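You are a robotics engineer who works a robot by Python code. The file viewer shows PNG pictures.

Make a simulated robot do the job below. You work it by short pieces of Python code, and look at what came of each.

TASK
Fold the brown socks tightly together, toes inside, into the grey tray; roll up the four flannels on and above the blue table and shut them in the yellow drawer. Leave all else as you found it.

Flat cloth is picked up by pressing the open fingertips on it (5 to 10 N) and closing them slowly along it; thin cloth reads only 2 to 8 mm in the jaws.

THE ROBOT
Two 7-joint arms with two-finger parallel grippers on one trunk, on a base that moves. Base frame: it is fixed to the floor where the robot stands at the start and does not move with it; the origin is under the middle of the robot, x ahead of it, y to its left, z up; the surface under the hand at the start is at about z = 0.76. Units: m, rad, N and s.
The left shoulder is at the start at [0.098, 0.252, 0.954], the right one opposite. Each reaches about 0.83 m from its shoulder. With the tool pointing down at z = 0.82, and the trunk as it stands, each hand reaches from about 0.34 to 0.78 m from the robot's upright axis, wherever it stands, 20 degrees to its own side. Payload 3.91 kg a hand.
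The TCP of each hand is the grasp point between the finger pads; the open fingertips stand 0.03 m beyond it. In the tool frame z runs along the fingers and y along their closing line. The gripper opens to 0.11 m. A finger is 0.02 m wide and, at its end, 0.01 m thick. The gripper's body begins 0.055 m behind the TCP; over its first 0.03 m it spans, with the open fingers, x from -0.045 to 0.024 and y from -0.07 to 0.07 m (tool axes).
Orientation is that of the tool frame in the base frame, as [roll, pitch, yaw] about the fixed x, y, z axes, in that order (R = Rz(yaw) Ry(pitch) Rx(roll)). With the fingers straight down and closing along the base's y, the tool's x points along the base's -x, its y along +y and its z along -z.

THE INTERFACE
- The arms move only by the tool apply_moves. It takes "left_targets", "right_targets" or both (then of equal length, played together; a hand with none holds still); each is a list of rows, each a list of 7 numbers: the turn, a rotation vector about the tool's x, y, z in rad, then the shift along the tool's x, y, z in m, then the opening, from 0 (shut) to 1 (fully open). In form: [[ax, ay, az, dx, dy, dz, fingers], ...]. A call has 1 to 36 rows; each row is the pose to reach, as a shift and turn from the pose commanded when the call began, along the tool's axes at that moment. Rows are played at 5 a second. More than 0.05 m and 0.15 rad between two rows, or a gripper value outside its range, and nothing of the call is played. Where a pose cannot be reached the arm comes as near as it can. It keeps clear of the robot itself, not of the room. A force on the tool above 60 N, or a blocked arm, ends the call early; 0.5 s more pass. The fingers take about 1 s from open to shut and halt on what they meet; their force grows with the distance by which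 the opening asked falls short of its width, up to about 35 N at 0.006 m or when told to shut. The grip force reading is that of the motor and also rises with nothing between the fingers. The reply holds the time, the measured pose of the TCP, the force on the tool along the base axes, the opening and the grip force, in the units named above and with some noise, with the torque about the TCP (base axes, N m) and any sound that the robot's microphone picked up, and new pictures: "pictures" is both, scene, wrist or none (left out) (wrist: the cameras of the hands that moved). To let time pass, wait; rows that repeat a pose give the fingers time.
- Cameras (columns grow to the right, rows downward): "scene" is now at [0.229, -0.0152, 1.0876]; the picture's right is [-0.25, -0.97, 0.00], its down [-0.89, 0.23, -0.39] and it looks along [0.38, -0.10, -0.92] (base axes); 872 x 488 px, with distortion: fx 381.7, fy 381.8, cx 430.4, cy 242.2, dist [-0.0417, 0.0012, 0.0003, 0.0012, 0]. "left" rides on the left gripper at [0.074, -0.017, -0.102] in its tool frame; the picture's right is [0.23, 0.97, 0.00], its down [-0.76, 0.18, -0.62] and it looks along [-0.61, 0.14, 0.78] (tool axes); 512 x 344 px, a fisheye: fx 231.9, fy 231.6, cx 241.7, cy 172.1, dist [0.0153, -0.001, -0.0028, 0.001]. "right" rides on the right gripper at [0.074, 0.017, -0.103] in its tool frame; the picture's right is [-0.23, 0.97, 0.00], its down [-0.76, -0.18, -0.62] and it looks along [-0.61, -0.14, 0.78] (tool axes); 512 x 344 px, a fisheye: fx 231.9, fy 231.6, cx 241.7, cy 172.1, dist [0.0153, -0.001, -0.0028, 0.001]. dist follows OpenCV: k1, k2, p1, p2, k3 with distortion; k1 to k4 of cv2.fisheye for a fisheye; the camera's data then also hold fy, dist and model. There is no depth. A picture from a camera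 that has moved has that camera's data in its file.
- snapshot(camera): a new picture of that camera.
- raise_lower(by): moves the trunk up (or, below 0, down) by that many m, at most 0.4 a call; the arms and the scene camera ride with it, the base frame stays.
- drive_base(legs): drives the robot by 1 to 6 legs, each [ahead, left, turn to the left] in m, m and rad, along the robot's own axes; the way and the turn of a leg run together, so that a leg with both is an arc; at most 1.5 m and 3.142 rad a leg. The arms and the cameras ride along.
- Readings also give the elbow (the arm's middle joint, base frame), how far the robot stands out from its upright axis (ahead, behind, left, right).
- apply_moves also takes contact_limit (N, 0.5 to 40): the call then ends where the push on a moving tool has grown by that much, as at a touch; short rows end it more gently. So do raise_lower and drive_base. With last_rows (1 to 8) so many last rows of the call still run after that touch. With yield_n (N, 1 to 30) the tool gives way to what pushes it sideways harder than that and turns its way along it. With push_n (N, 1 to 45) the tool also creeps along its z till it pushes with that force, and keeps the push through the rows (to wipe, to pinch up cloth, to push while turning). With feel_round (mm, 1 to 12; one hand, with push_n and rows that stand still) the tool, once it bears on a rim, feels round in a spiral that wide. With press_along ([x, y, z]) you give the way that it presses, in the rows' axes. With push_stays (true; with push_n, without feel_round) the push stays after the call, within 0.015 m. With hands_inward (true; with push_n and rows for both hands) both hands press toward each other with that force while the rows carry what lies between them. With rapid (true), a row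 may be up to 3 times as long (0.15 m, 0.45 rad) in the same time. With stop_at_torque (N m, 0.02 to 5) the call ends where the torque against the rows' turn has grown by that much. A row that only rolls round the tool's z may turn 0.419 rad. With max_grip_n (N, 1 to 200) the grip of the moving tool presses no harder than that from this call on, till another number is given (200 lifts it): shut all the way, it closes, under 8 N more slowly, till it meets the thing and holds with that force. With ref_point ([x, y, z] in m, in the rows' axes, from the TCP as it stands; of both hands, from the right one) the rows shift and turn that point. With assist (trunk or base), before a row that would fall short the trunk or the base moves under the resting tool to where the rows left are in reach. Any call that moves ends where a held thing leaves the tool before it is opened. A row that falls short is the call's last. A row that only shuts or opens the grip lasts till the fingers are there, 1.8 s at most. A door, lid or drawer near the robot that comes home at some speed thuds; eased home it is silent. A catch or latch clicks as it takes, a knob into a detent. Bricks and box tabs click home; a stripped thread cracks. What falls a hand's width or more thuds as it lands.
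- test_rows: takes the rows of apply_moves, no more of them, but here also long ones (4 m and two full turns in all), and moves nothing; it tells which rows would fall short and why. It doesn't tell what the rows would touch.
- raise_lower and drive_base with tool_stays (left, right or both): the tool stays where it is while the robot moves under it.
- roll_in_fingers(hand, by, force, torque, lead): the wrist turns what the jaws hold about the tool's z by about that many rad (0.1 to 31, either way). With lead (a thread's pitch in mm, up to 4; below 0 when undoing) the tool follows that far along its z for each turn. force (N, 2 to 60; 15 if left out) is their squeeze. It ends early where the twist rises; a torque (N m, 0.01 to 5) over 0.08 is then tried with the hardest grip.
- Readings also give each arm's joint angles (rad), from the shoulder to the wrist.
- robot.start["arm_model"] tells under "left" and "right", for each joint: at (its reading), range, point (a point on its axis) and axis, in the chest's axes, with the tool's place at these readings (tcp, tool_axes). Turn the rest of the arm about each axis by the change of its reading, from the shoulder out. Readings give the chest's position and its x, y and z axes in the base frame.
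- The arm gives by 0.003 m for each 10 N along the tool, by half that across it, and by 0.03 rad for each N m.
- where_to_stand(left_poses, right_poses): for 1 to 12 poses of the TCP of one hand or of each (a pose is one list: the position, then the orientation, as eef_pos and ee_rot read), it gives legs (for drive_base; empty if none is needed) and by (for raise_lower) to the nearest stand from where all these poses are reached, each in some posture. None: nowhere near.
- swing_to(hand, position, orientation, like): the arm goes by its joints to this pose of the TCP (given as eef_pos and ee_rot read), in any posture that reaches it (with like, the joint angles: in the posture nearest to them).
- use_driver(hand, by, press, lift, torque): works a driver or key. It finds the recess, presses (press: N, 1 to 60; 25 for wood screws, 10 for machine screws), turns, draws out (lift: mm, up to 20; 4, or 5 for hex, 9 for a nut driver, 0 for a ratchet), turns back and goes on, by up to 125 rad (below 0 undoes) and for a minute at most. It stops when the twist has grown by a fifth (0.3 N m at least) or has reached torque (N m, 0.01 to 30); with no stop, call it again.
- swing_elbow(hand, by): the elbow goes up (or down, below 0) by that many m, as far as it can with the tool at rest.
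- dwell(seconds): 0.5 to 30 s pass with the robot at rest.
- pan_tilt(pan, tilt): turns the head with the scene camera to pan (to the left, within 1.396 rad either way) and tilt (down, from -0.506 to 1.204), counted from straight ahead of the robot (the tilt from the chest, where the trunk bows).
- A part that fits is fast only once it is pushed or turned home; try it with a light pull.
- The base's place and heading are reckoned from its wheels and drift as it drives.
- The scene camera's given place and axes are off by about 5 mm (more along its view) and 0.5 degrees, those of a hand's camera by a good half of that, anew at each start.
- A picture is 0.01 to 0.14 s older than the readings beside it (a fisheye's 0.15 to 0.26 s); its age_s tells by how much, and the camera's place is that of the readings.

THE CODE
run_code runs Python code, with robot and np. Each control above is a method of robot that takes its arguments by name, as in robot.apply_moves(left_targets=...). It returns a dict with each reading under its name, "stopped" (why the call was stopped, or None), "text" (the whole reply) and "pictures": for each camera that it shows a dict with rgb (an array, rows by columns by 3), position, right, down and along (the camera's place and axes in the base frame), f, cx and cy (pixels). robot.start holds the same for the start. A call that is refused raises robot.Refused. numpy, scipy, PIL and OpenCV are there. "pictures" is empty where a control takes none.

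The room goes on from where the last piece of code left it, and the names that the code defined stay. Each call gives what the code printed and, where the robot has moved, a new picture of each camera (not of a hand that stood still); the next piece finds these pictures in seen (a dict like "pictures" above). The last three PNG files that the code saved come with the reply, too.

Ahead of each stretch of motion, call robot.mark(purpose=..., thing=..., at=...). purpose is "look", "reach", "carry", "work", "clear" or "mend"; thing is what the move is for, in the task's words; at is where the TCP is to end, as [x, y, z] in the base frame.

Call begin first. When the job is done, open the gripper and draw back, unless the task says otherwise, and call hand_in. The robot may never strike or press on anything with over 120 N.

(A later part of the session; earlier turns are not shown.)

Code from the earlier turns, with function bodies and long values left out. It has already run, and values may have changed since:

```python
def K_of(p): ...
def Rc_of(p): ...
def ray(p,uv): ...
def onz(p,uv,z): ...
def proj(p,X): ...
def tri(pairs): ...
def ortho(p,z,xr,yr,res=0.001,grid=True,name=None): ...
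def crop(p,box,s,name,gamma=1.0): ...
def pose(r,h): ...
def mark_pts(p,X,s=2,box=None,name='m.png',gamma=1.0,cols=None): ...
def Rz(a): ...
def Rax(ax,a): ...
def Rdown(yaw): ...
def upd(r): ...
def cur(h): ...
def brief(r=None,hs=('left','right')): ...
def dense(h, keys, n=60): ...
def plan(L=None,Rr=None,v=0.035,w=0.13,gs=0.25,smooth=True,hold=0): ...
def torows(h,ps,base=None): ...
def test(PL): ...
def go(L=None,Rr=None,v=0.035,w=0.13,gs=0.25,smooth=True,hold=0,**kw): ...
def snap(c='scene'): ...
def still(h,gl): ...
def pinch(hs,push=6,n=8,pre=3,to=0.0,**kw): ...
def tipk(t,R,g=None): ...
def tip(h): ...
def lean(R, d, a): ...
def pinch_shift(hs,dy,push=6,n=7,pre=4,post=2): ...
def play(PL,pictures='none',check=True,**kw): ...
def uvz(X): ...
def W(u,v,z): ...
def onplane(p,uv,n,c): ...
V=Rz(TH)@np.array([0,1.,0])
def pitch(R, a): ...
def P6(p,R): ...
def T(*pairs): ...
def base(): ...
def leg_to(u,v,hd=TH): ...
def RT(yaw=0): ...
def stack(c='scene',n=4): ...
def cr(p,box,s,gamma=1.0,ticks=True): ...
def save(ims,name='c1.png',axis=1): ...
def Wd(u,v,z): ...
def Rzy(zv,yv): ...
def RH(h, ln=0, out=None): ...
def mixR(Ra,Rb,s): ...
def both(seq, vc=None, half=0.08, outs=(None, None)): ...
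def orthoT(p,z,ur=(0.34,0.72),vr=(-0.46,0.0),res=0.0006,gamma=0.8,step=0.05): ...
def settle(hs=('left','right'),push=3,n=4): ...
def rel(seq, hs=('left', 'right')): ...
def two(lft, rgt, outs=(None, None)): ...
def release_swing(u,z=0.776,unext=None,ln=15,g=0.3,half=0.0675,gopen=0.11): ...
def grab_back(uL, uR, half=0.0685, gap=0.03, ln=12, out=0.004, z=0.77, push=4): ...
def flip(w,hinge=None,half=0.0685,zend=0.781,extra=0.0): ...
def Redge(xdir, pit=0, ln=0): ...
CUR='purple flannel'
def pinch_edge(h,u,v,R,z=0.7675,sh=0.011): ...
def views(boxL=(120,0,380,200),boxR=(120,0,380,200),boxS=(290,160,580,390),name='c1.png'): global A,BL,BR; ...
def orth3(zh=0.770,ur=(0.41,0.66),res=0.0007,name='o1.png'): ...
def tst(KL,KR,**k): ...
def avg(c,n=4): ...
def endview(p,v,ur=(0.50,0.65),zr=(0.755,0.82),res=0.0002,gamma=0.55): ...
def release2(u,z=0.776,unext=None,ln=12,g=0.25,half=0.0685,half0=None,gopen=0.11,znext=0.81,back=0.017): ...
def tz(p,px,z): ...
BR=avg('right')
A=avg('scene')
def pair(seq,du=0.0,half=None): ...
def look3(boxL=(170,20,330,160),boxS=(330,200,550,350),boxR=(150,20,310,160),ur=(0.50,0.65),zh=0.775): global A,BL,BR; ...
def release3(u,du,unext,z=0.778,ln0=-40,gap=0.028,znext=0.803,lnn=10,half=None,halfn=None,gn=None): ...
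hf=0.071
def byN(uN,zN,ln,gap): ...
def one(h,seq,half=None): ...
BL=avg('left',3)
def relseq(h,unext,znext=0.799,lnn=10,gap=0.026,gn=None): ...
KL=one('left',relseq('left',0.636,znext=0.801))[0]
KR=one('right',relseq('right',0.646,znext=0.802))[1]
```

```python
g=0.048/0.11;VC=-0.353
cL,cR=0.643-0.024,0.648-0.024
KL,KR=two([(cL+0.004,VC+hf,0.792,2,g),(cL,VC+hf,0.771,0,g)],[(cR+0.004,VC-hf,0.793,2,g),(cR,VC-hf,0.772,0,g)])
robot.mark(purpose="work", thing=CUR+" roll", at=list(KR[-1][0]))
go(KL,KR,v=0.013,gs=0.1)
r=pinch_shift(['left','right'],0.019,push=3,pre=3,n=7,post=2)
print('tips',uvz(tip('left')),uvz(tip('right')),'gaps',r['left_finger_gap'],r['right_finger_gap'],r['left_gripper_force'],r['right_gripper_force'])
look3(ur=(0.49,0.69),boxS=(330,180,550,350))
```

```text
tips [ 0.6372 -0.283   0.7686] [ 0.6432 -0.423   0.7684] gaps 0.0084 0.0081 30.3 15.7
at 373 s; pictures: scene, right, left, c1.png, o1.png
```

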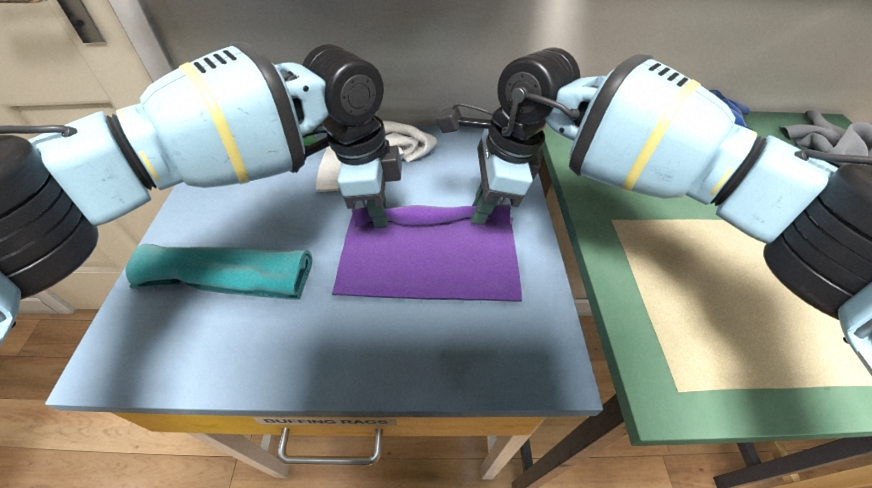

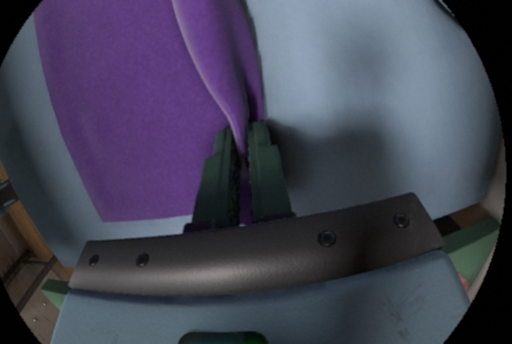

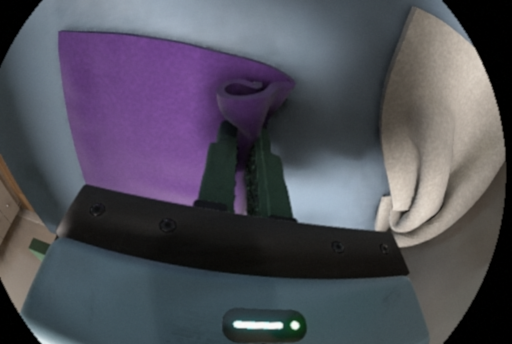

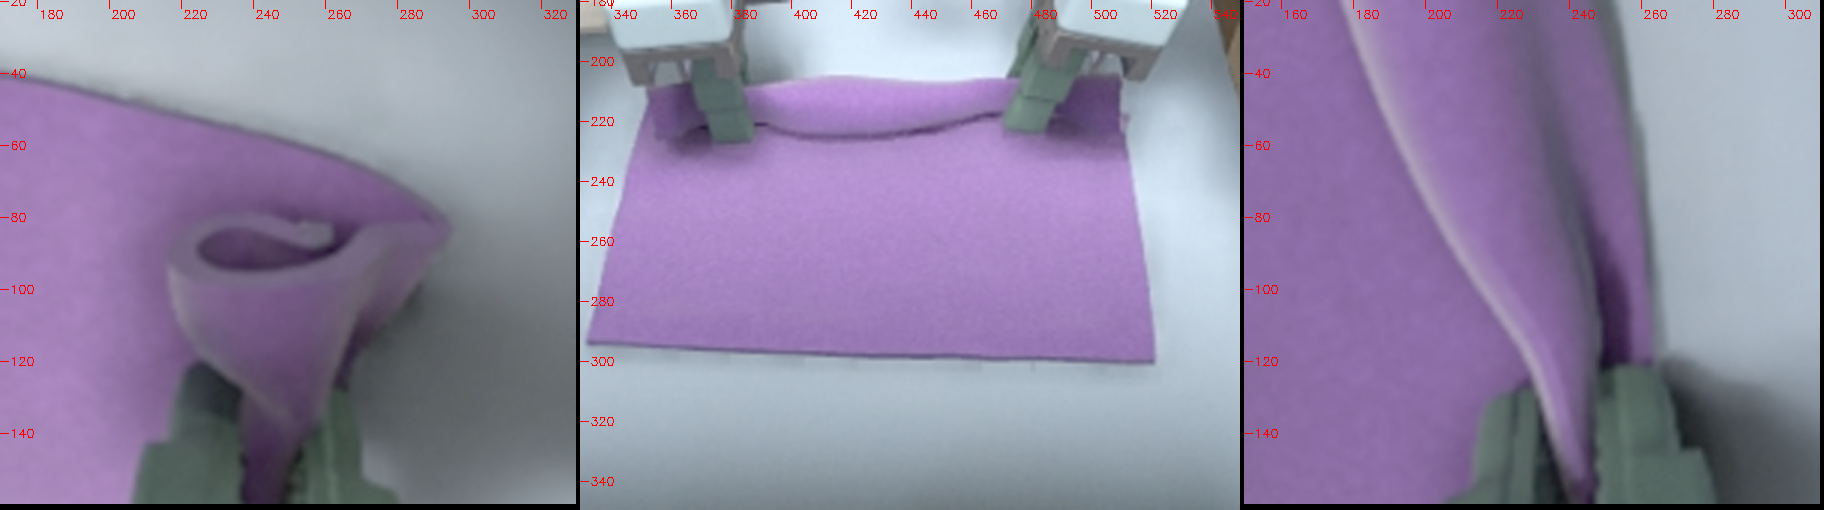

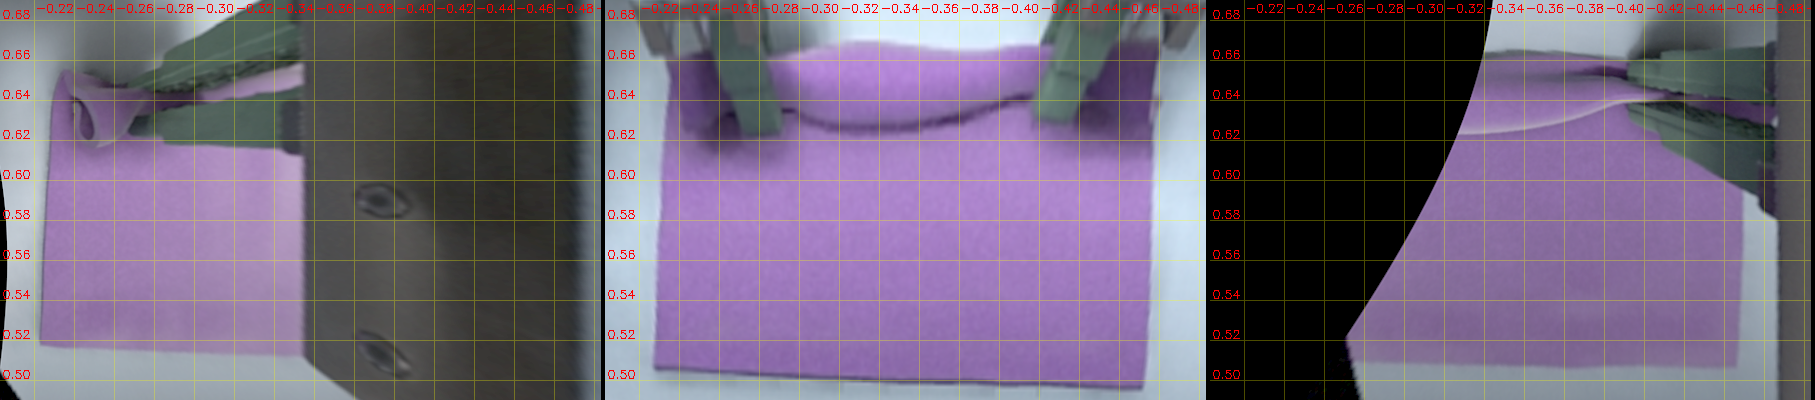

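```python
KL,KR=pair([(0.642,0.782,-6,0),(0.637,0.788,-22,0),(0.624,0.785,-36,0),(0.611,0.780,-43,0)],du=0.002)
robot.mark(purpose="work", thing=CUR+" roll", at=list(KR[-1][0]))
r=go(KL,KR,v=0.011,w=0.12);brief()
look3(ur=(0.49,0.69),boxS=(330,180,550,350),zh=0.777)
```

```text
t 375.5 stopped None
  left [0.6493, -0.0937, 0.797] [2.386, 0.08, 1.792] F [0.5, 0.1, 0.0] gap 0.0078 gF 28.2 q [1.983, 0.525, -1.71, 1.943, 0.585, -1.262, 0.016]
  right [0.6951, -0.2363, 0.798] [2.379, -0.168, 2.019] F [-1.5, 0.6, 0.2] gap 0.0076 gF 15.3 q [1.829, 0.585, -1.531, 1.95, -2.583, 1.185, -0.138]
  >> left joints allow a turn about the tool's z of: [3.665, -4.363]
  >> right joints allow a turn about the tool's z of: [3.665, -3.84]
at 375 s; pictures: scene, right, left, c1.png, o1.png
```

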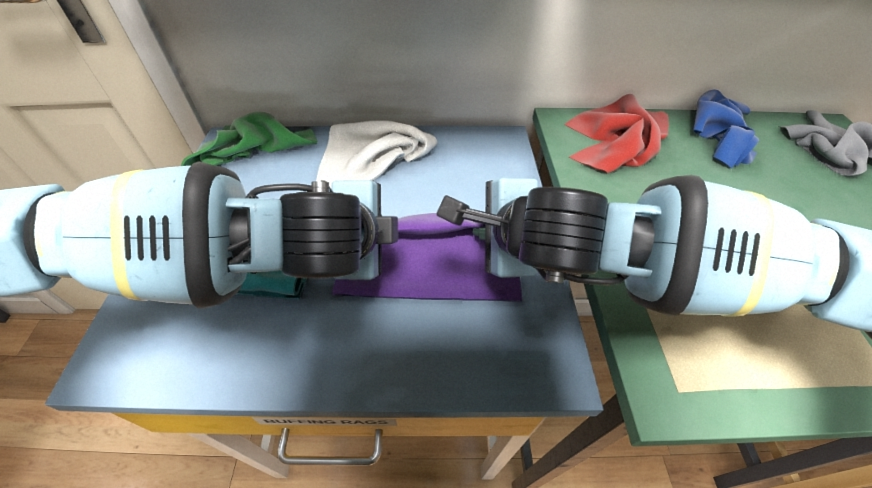

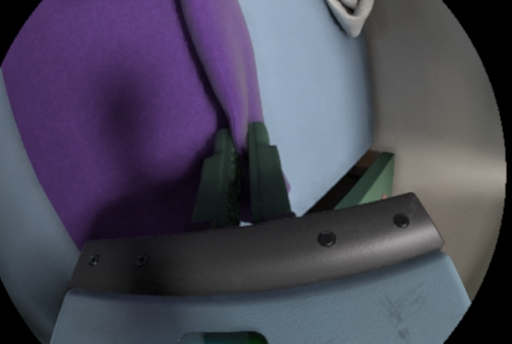

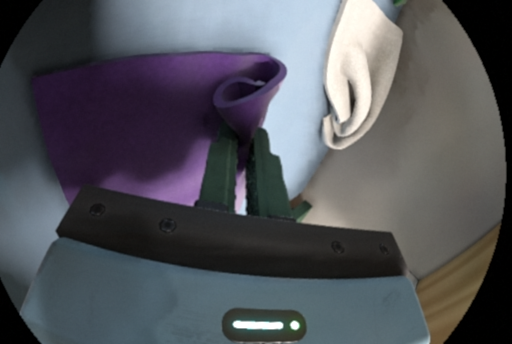

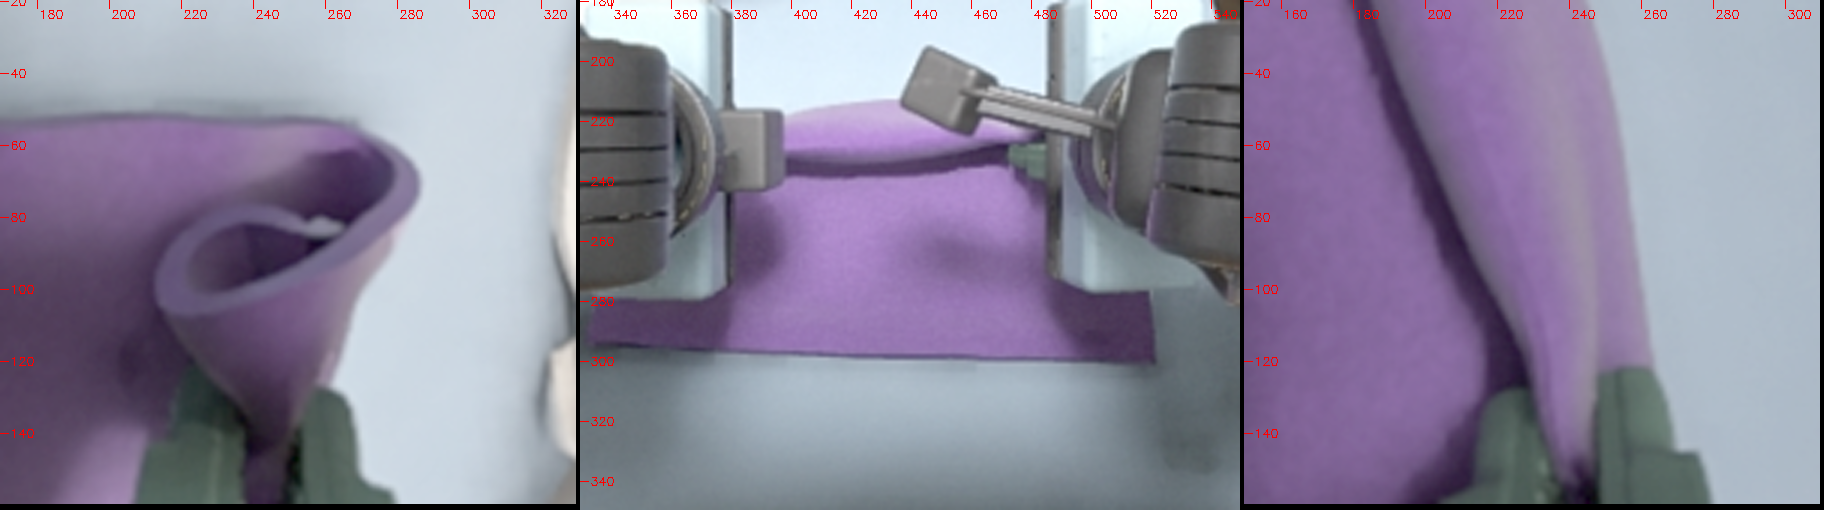

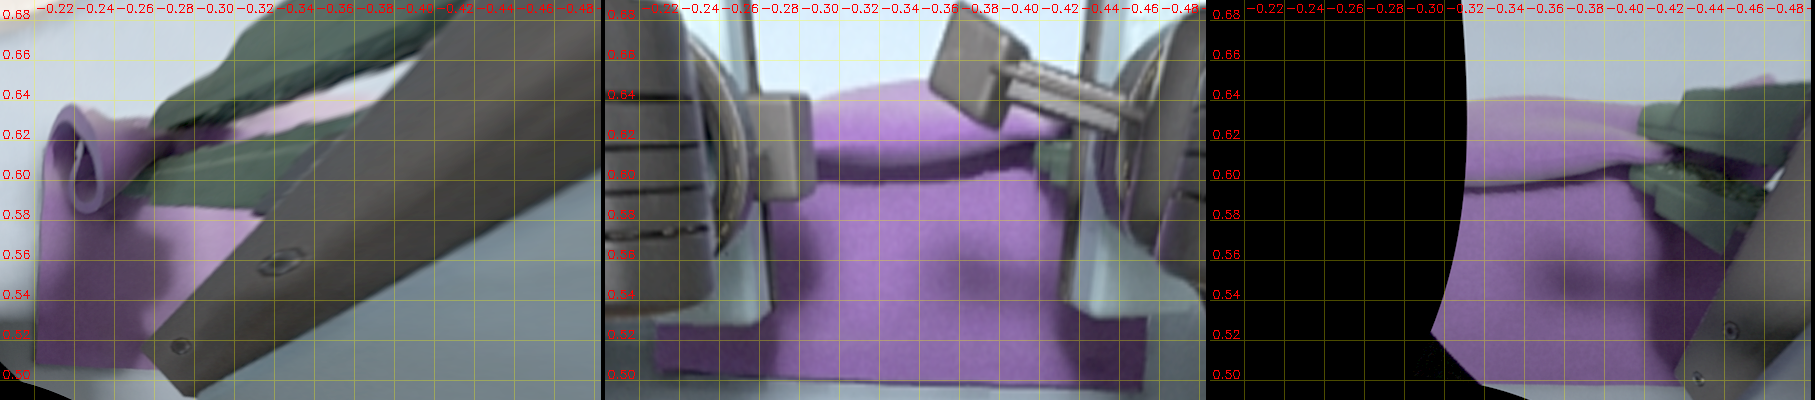

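```python
KL,KR=pair([(0.605,0.7785,-42,0)],du=0.002)
robot.mark(purpose="work", thing=CUR+" roll", at=list(KR[-1][0]))
go(KL,KR,v=0.008)
K=one('left',relseq('left',0.628,znext=0.802,gap=0.029))
robot.mark(purpose="reach", thing=CUR+" roll", at=list(K[0][-1][0]))
r=go(*K,v=0.013,w=0.13,gs=0.055);brief()
look3(boxL=(150,10,310,150),ur=(0.49,0.69),boxS=(330,180,550,350))
```

```text
t 378.9 stopped None
  left [0.6867, -0.0825, 0.8267] [-2.962, 0.105, 1.881] F [-0.2, -0.4, 0.1] gap 0.0274 gF 0.1 q [2.065, 0.215, -1.499, 1.012, 1.672, -1.62, -0.766]
  right [0.6905, -0.2388, 0.7984] [2.398, -0.164, 2.021] F [-1.6, 0.4, -0.1] gap 0.0076 gF 15.1 q [1.834, 0.59, -1.527, 1.965, -2.559, 1.197, -0.145]
  >> left joints allow a turn about the tool's z of: [2.094, -3.84]
at 379 s; pictures: scene, right, left, c1.png, o1.png
```

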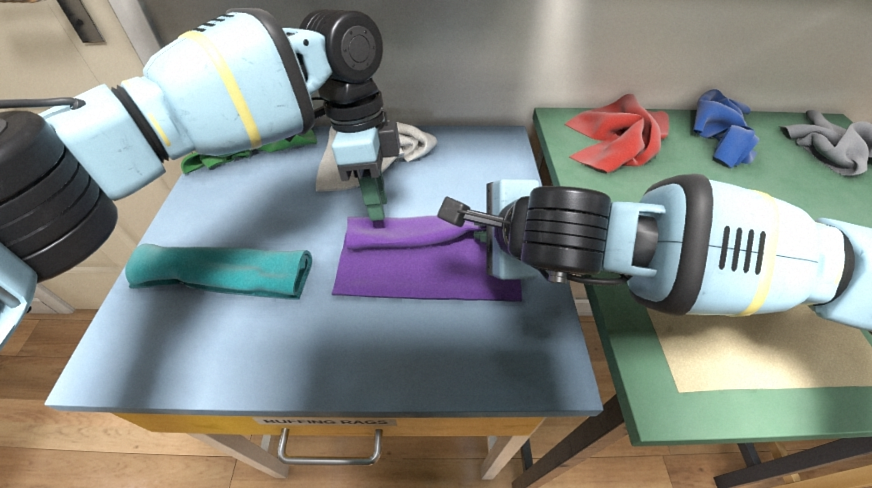

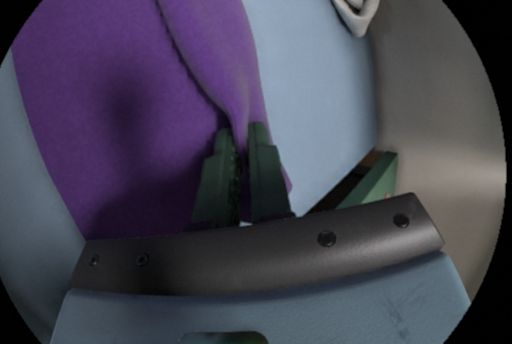

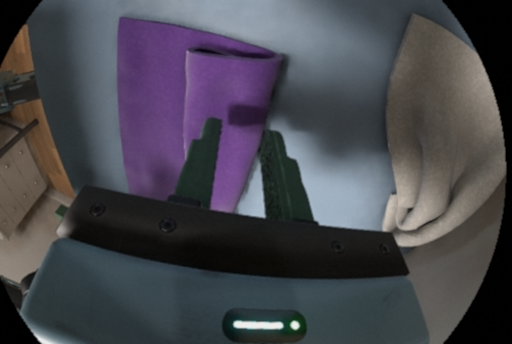

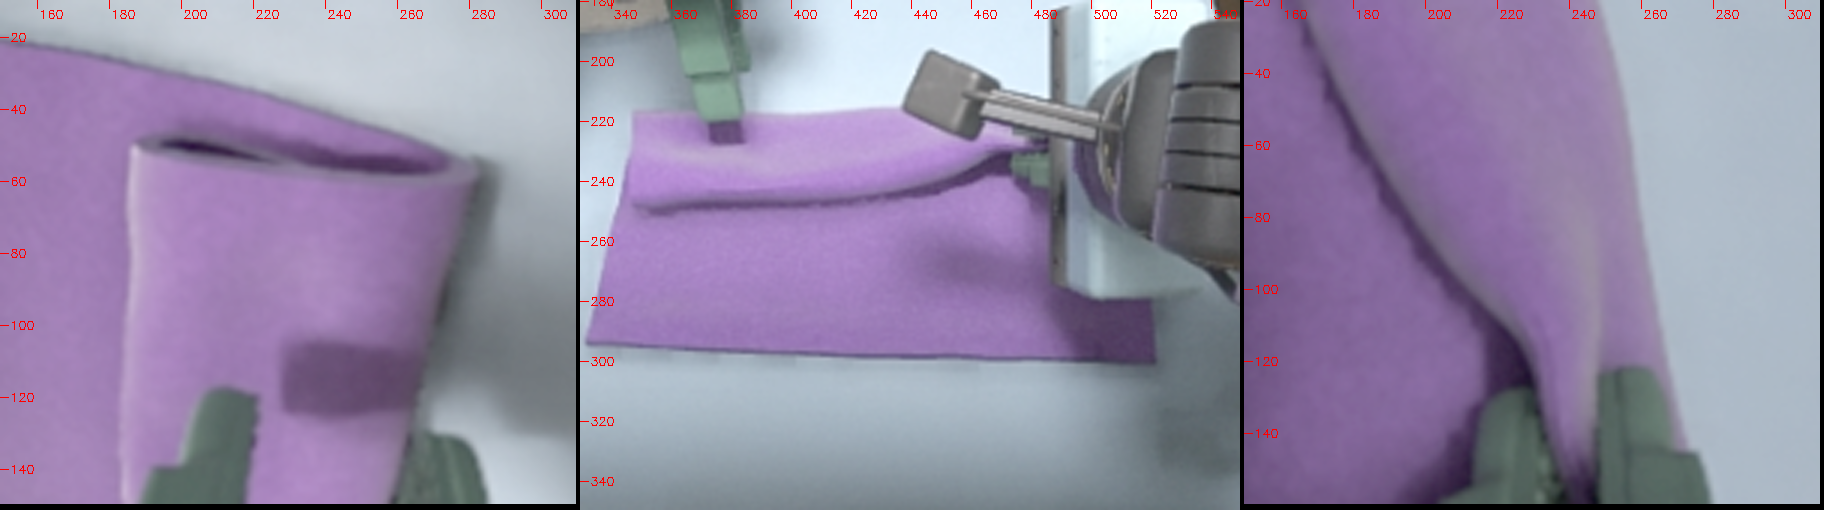

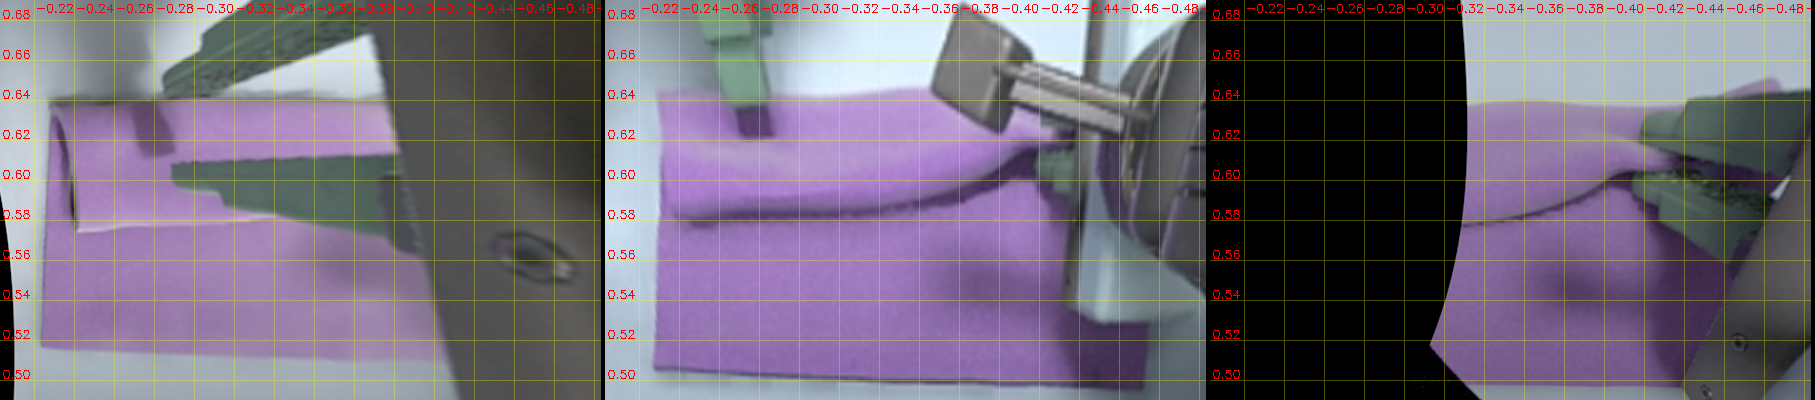

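```python
g=0.038/0.11
K=one('left',[(0.594,0.795,2,g),(0.590,0.773,0,g)])
robot.mark(purpose="mend", thing=CUR+" roll", at=list(K[0][-1][0]))
go(*K,v=0.014,gs=0.1)
r=pinch_shift(['left'],0.014,push=3,pre=3,n=6,post=2);print(uvz(tip('left')),r['left_finger_gap'])
vl,vr=VC+hf,VC-hf
KL,KR=two([(0.611,vl,0.787,0,0),(0.636,vl,0.798,-4,0),(0.657,vl,0.796,-14,0),(0.643,vl,0.791,-31,0),(0.622,vl,0.780,-40,0)],
          [(0.615,vr,0.787,-38,0),(0.638,vr,0.796,-32,0),(0.661,vr,0.794,-30,0),(0.651,vr,0.789,-35,0),(0.637,vr,0.780,-40,0)])
r=go(KL,KR,v=0.014,w=0.11);brief()
look3(ur=(0.49,0.69),boxS=(330,180,550,350),zh=0.777)
```

```text
[ 0.604  -0.2821  0.7733] 0.007
t 385.5 stopped None
  left [0.6601, -0.09, 0.7988] [2.438, 0.077, 1.803] F [0.1, -0.1, 0.0] gap 0.0045 gF 34.8 q [2.014, 0.508, -1.71, 1.88, 0.682, -1.237, -0.031]
  right [0.7194, -0.2297, 0.7992] [2.431, -0.173, 2.016] F [-1.8, 0.6, -0.1] gap 0.0076 gF 15.5 q [1.862, 0.559, -1.518, 1.838, -2.463, 1.136, -0.227]
  >> left joints allow a turn about the tool's z of: [3.665, -4.363]
  >> right joints allow a turn about the tool's z of: [3.84, -3.665]
at 385 s; pictures: scene, right, left, c1.png, o1.png
```

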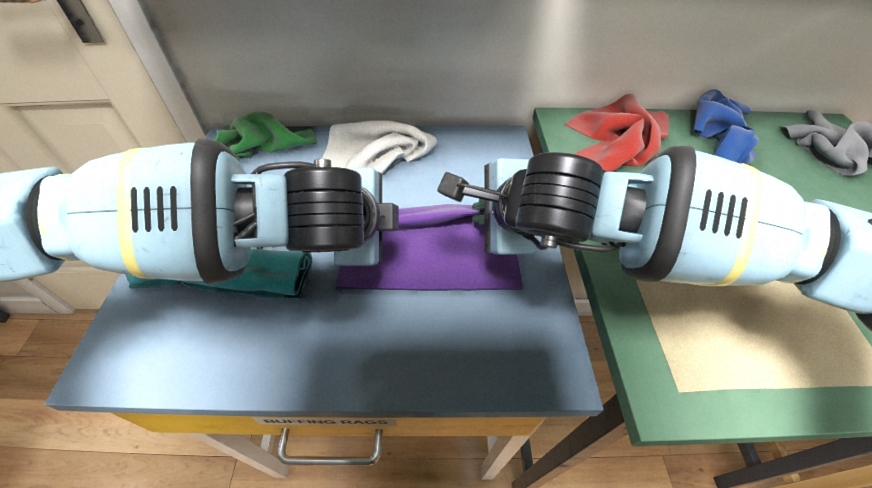

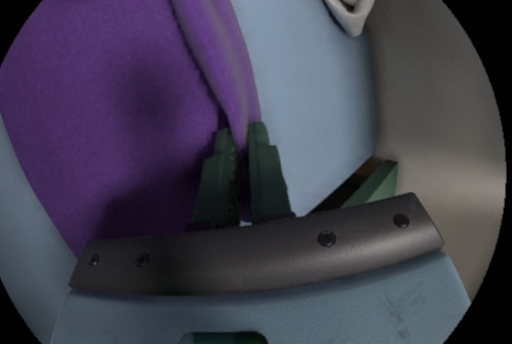

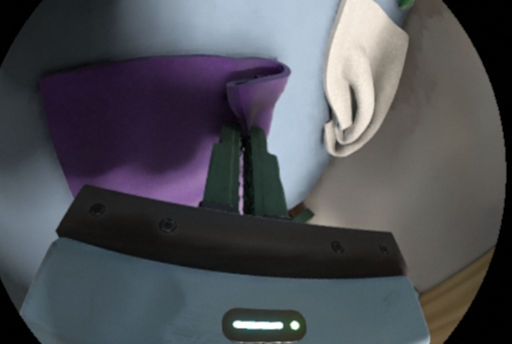

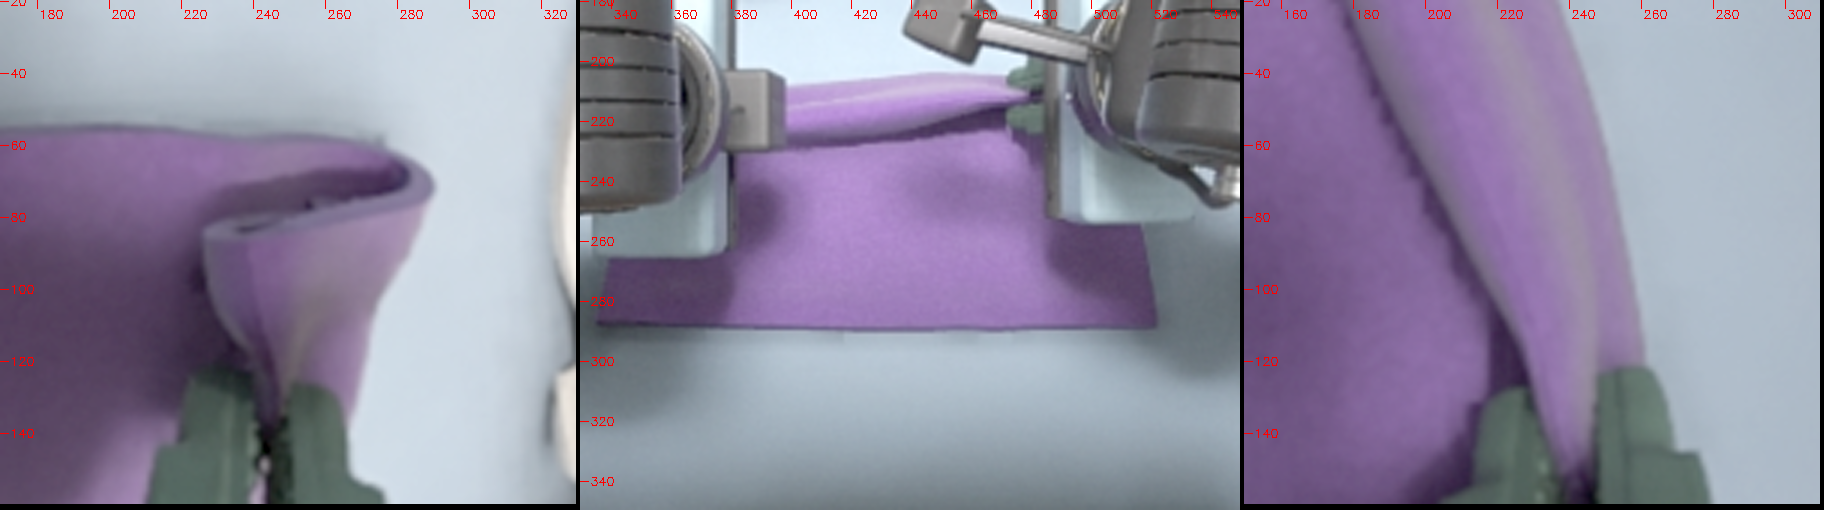

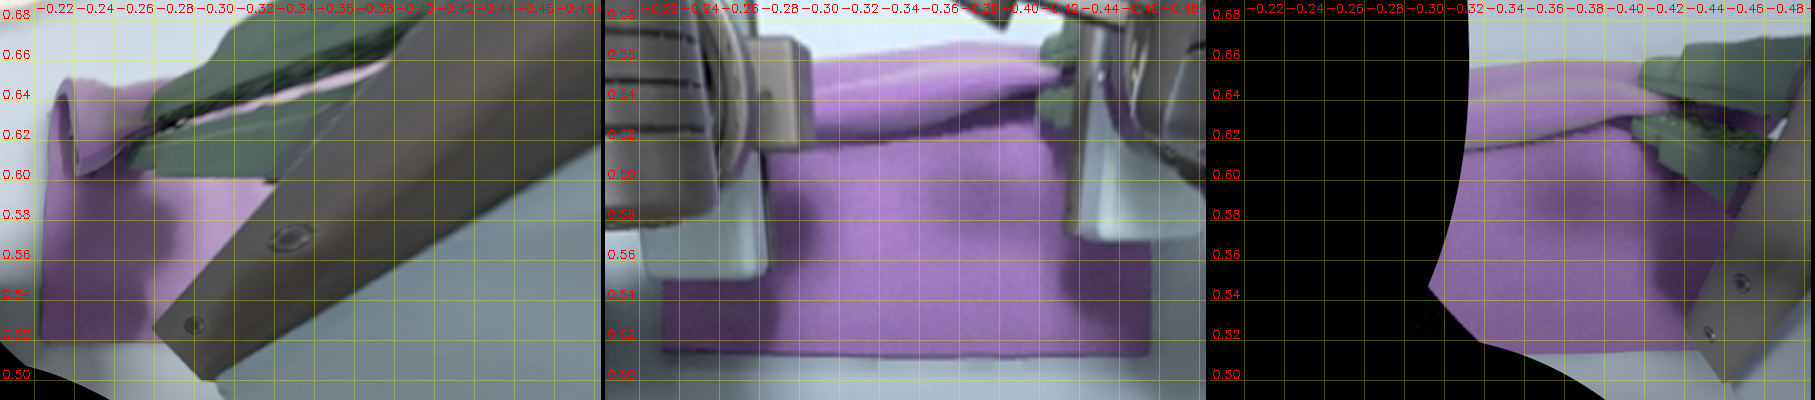

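```python
for px in [(338,288),(385,289),(480,289),(522,289)]: print(px,tz(A,px,0.772))
print(tz(BL,(39,76),0.766))
VC=-0.352;hf=0.073
g=0.044/0.11
sL=relseq('left',0,gap=0.028)[:4];sR=relseq('right',0,gap=0.028)[:4]
KL=one('left',sL+[(0.575,0.80,-3,g),(0.553,0.79,0,g)])[0];KR=one('right',sR+[(0.58,0.801,-3,g),(0.551,0.79,0,g)])[1]
robot.mark(purpose="mend", thing=CUR, at=list(KR[-1][0]))
r=go(KL,KR,v=0.014,w=0.13,gs=0.07);brief()
look3(boxL=(150,10,330,160),ur=(0.49,0.69),boxS=(330,180,550,350),zh=0.767)
```

```text
(338, 288) [ 0.521  -0.2319  0.772 ]
(385, 289) [ 0.5195 -0.2951  0.772 ]
(480, 289) [ 0.5193 -0.4217  0.772 ]
(522, 289) [ 0.5191 -0.4778  0.772 ]
[ 0.519  -0.2268  0.766 ]
t 388.8 stopped None
  left [0.6102, -0.1027, 0.8152] [3.14, 0.103, 1.869] F [0.2, -0.1, 0.2] gap 0.0426 gF 0.0 q [2.073, 0.456, -1.58, 1.642, 1.532, -1.436, -0.384]
  right [0.6529, -0.2505, 0.8157] [3.142, -0.229, 1.866] F [-0.9, 0.0, 0.1] gap 0.0434 gF 0.0 q [1.944, 0.504, -1.417, 1.677, -1.655, 1.431, -0.421]
  >> left joints allow a turn about the tool's z of: [2.618, -3.316]
  >> right joints allow a turn about the tool's z of: [3.491, -2.443]
at 389 s; pictures: scene, right, left, c1.png, o1.png
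```

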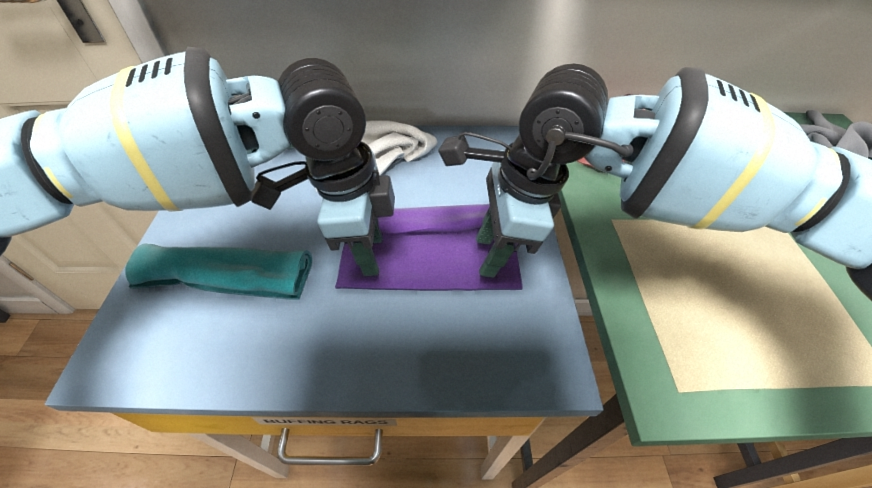

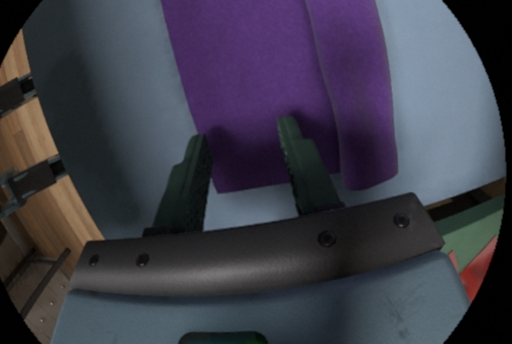

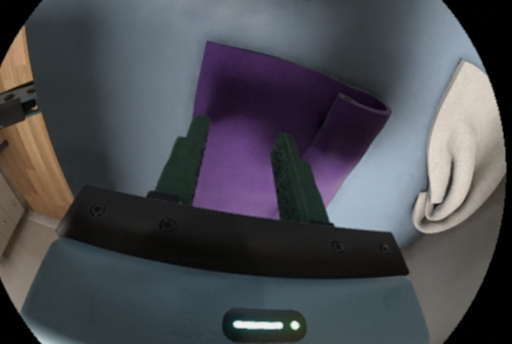

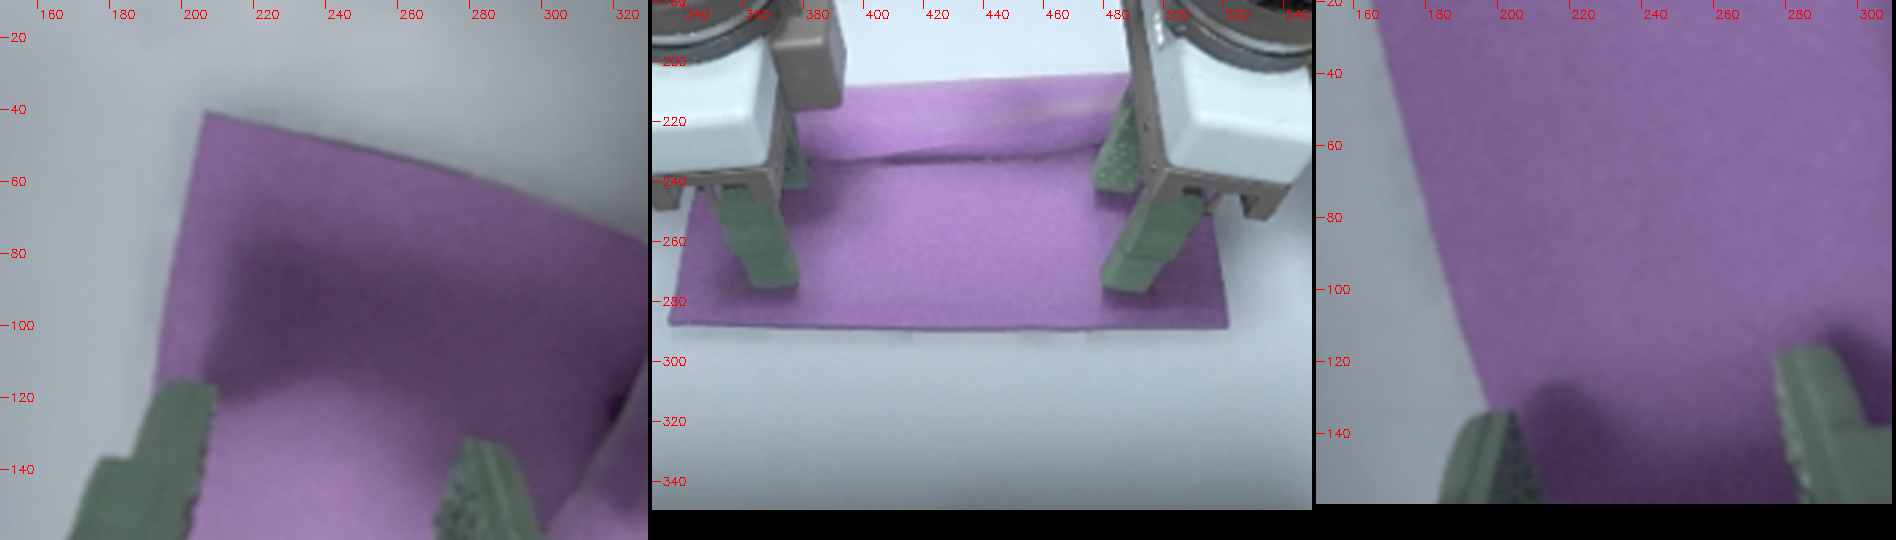

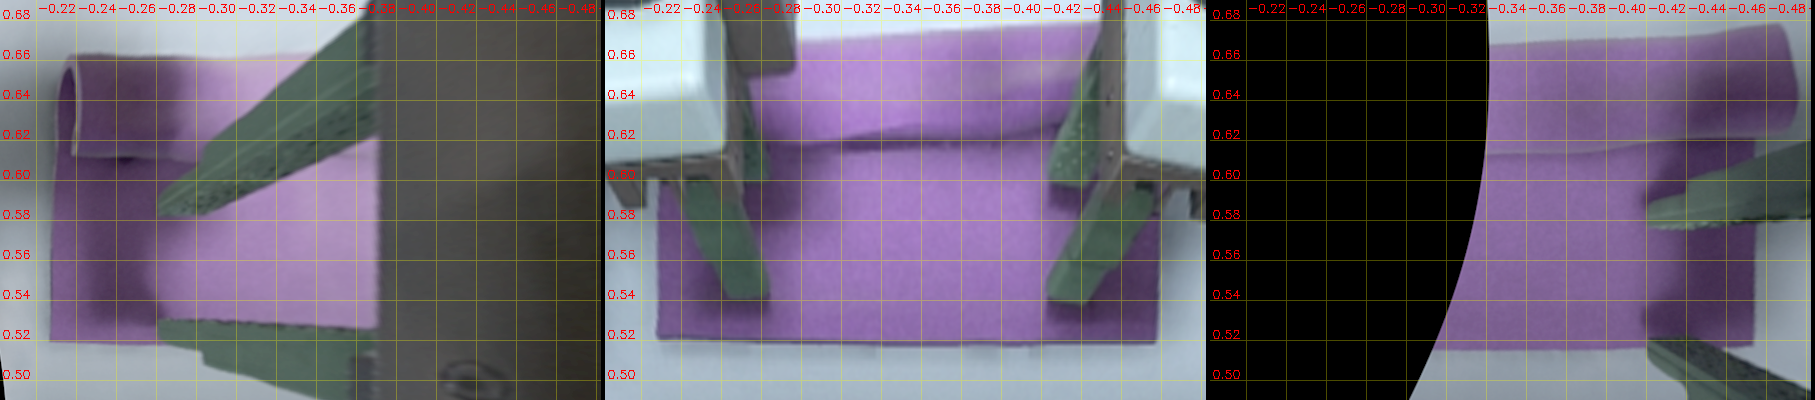

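```python
KL,KR=pair([(0.548,0.768,0,g)])
robot.mark(purpose="reach", thing=CUR, at=list(KR[-1][0]))
go(KL,KR,v=0.013)
r=pinch_shift(['left','right'],0.0,push=5,pre=3,n=7,post=2)
print('tips',uvz(tip('left')),uvz(tip('right')),'gaps',r['left_finger_gap'],r['right_finger_gap'])
BL=avg('left',3);im0=cr(BL,(170,20,330,160),3.6,0.55)
KL,KR=pair([(0.545,0.80,0,0),(0.51,0.89,0,0),(0.44,0.96,0,0),(0.37,0.965,0,0),(0.32,0.945,0,0)])
robot.mark(purpose="work", thing=CUR, at=list(KR[-1][0]))
r=go(KL,KR,v=0.028);brief()
A=avg('scene');BL=avg('left');BR=avg('right')
save([im0,cr(BL,(170,0,330,160),3.6,0.5),cr(A,(220,200,660,488),1.8,0.6)],'c1.png')
```

```text
tips [ 0.5484 -0.28    0.7667] [ 0.5478 -0.4239  0.7672] gaps 0.0067 0.0087
t 406.5 stopped None
  left [0.3872, -0.1702, 0.9691] [-3.138, 0.101, 1.869] F [0.1, 0.1, 0.0] gap 0.0067 gF 7.6 q [2.367, 0.529, -1.321, 2.384, 1.93, -1.58, 0.328]
  right [0.4325, -0.3189, 0.9688] [-3.14, -0.227, 1.868] F [-0.5, -0.1, 0.0] gap 0.0087 gF 20.7 q [2.217, 0.571, -1.183, 2.428, -1.281, 1.585, 0.328]
  >> left joints allow a turn about the tool's z of: [3.316, -0.524]
  >> right joints allow a turn about the tool's z of: [2.967, -0.873]
at 407 s; pictures: scene, right, left, c1.png
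```

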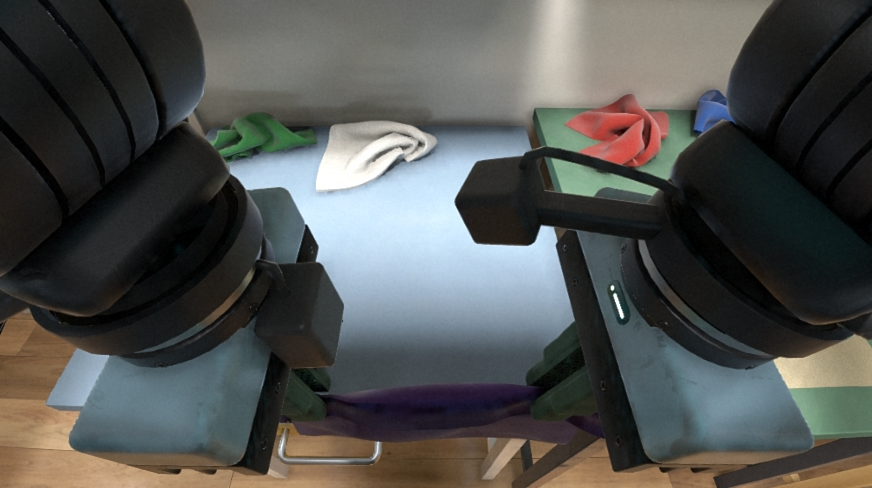

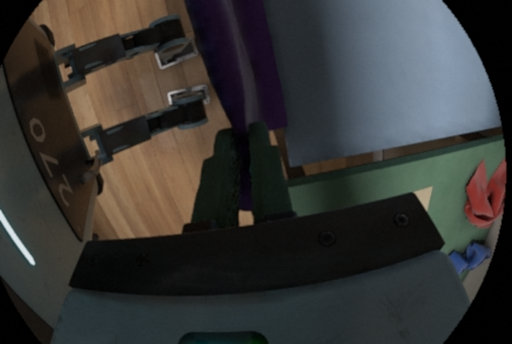

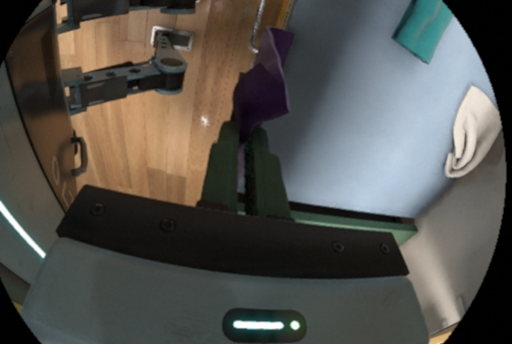

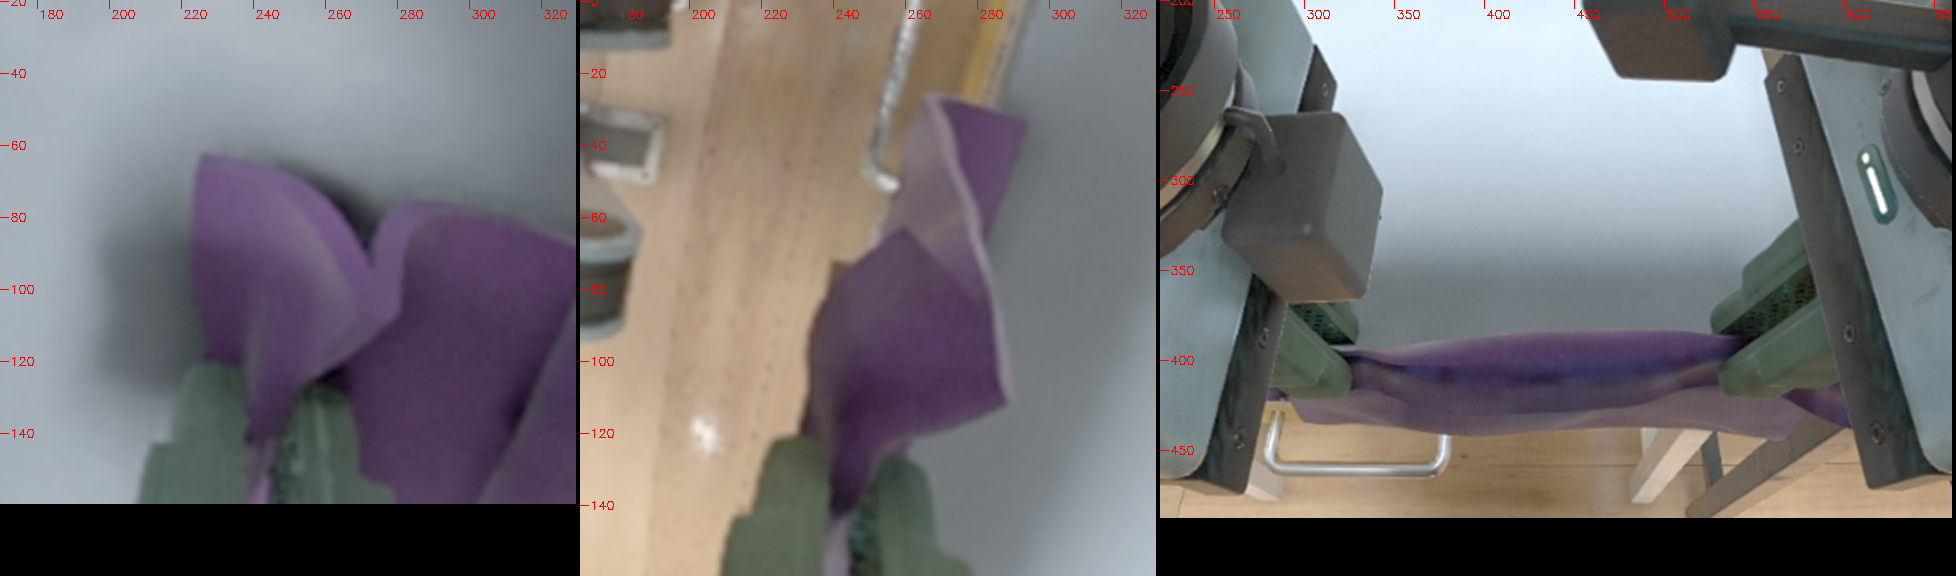

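```python
def onv(p,px,v):
    d=ray(p,px)[0];q=np.array(p['position']);return np.round(uvz(q+d*((v-q@V)/(d@V))),4)
for px in [(293,33),(267,26),(260,63),(288,112)]:
    print(px,onv(BL,px,-0.228),onv(BL,px,-0.235),tz(BL,px,0.766))
print(tz(BR,(286,126),0.766),tz(BR,(268,0),0.766))
save([cr(BR,(150,0,330,180),4,0.45)],'c1.png')
```

```text
(293, 33) [ 0.371  -0.228   0.7566] [ 0.384  -0.235   0.6969] [ 0.3689 -0.2269  0.766 ]
(267, 26) [ 0.336  -0.228   0.7623] [ 0.3423 -0.235   0.7037] [ 0.3356 -0.2276  0.766 ]
(260, 63) [ 0.3191 -0.228   0.9392] [ 0.3221 -0.235   0.9148] [ 0.3402 -0.2778  0.766 ]
(288, 112) [ 0.3274 -0.228   0.9914] [ 0.332  -0.235   0.9772] [ 0.3999 -0.3388  0.766 ]
[ 0.3644 -0.4717  0.766 ] [ 0.3753 -0.294   0.766 ]
at 407 s; pictures: c1.png
```

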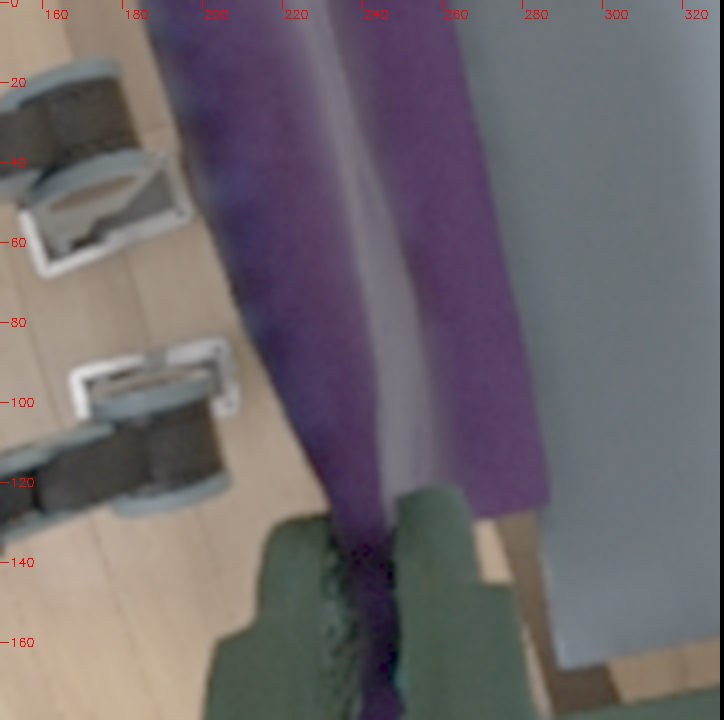

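```python
KL,KR=pair([(0.298,0.94,3,0),(0.30,0.928,3,0),(0.355,0.912,0,0),(0.45,0.878,-10,0),(0.54,0.838,-26,0),(0.595,0.808,-40,0)])
print(tst(KL,KR,v=0.02))
robot.mark(purpose="work", thing=CUR, at=list(KR[-1][0]))
r=go(KL,KR,v=0.02,w=0.13)
KL,KR=pair([(0.615,0.801,-45,0)]);r=go(KL,KR,v=0.007);brief()
look3(ur=(0.39,0.69),boxS=(310,180,560,380),zh=0.768,boxL=(170,20,330,160))
```

```text
(19, 'every row is in reach')
t 412.2 stopped None
  left [0.6521, -0.0894, 0.8192] [2.349, 0.08, 1.801] F [0.2, -0.6, -0.1] gap 0.0064 gF 7.0 q [2.058, 0.532, -1.745, 1.967, 0.597, -1.265, 0.058]
  right [0.6968, -0.2371, 0.8201] [2.342, -0.162, 2.026] F [-2.0, 1.4, 0.0] gap 0.0067 gF 14.1 q [1.888, 0.597, -1.553, 1.983, -2.58, 1.192, -0.11]
  >> left joints allow a turn about the tool's z of: [3.84, -4.363]
  >> right joints allow a turn about the tool's z of: [3.665, -3.84]
at 412 s; pictures: scene, right, left, c1.png, o1.png
```

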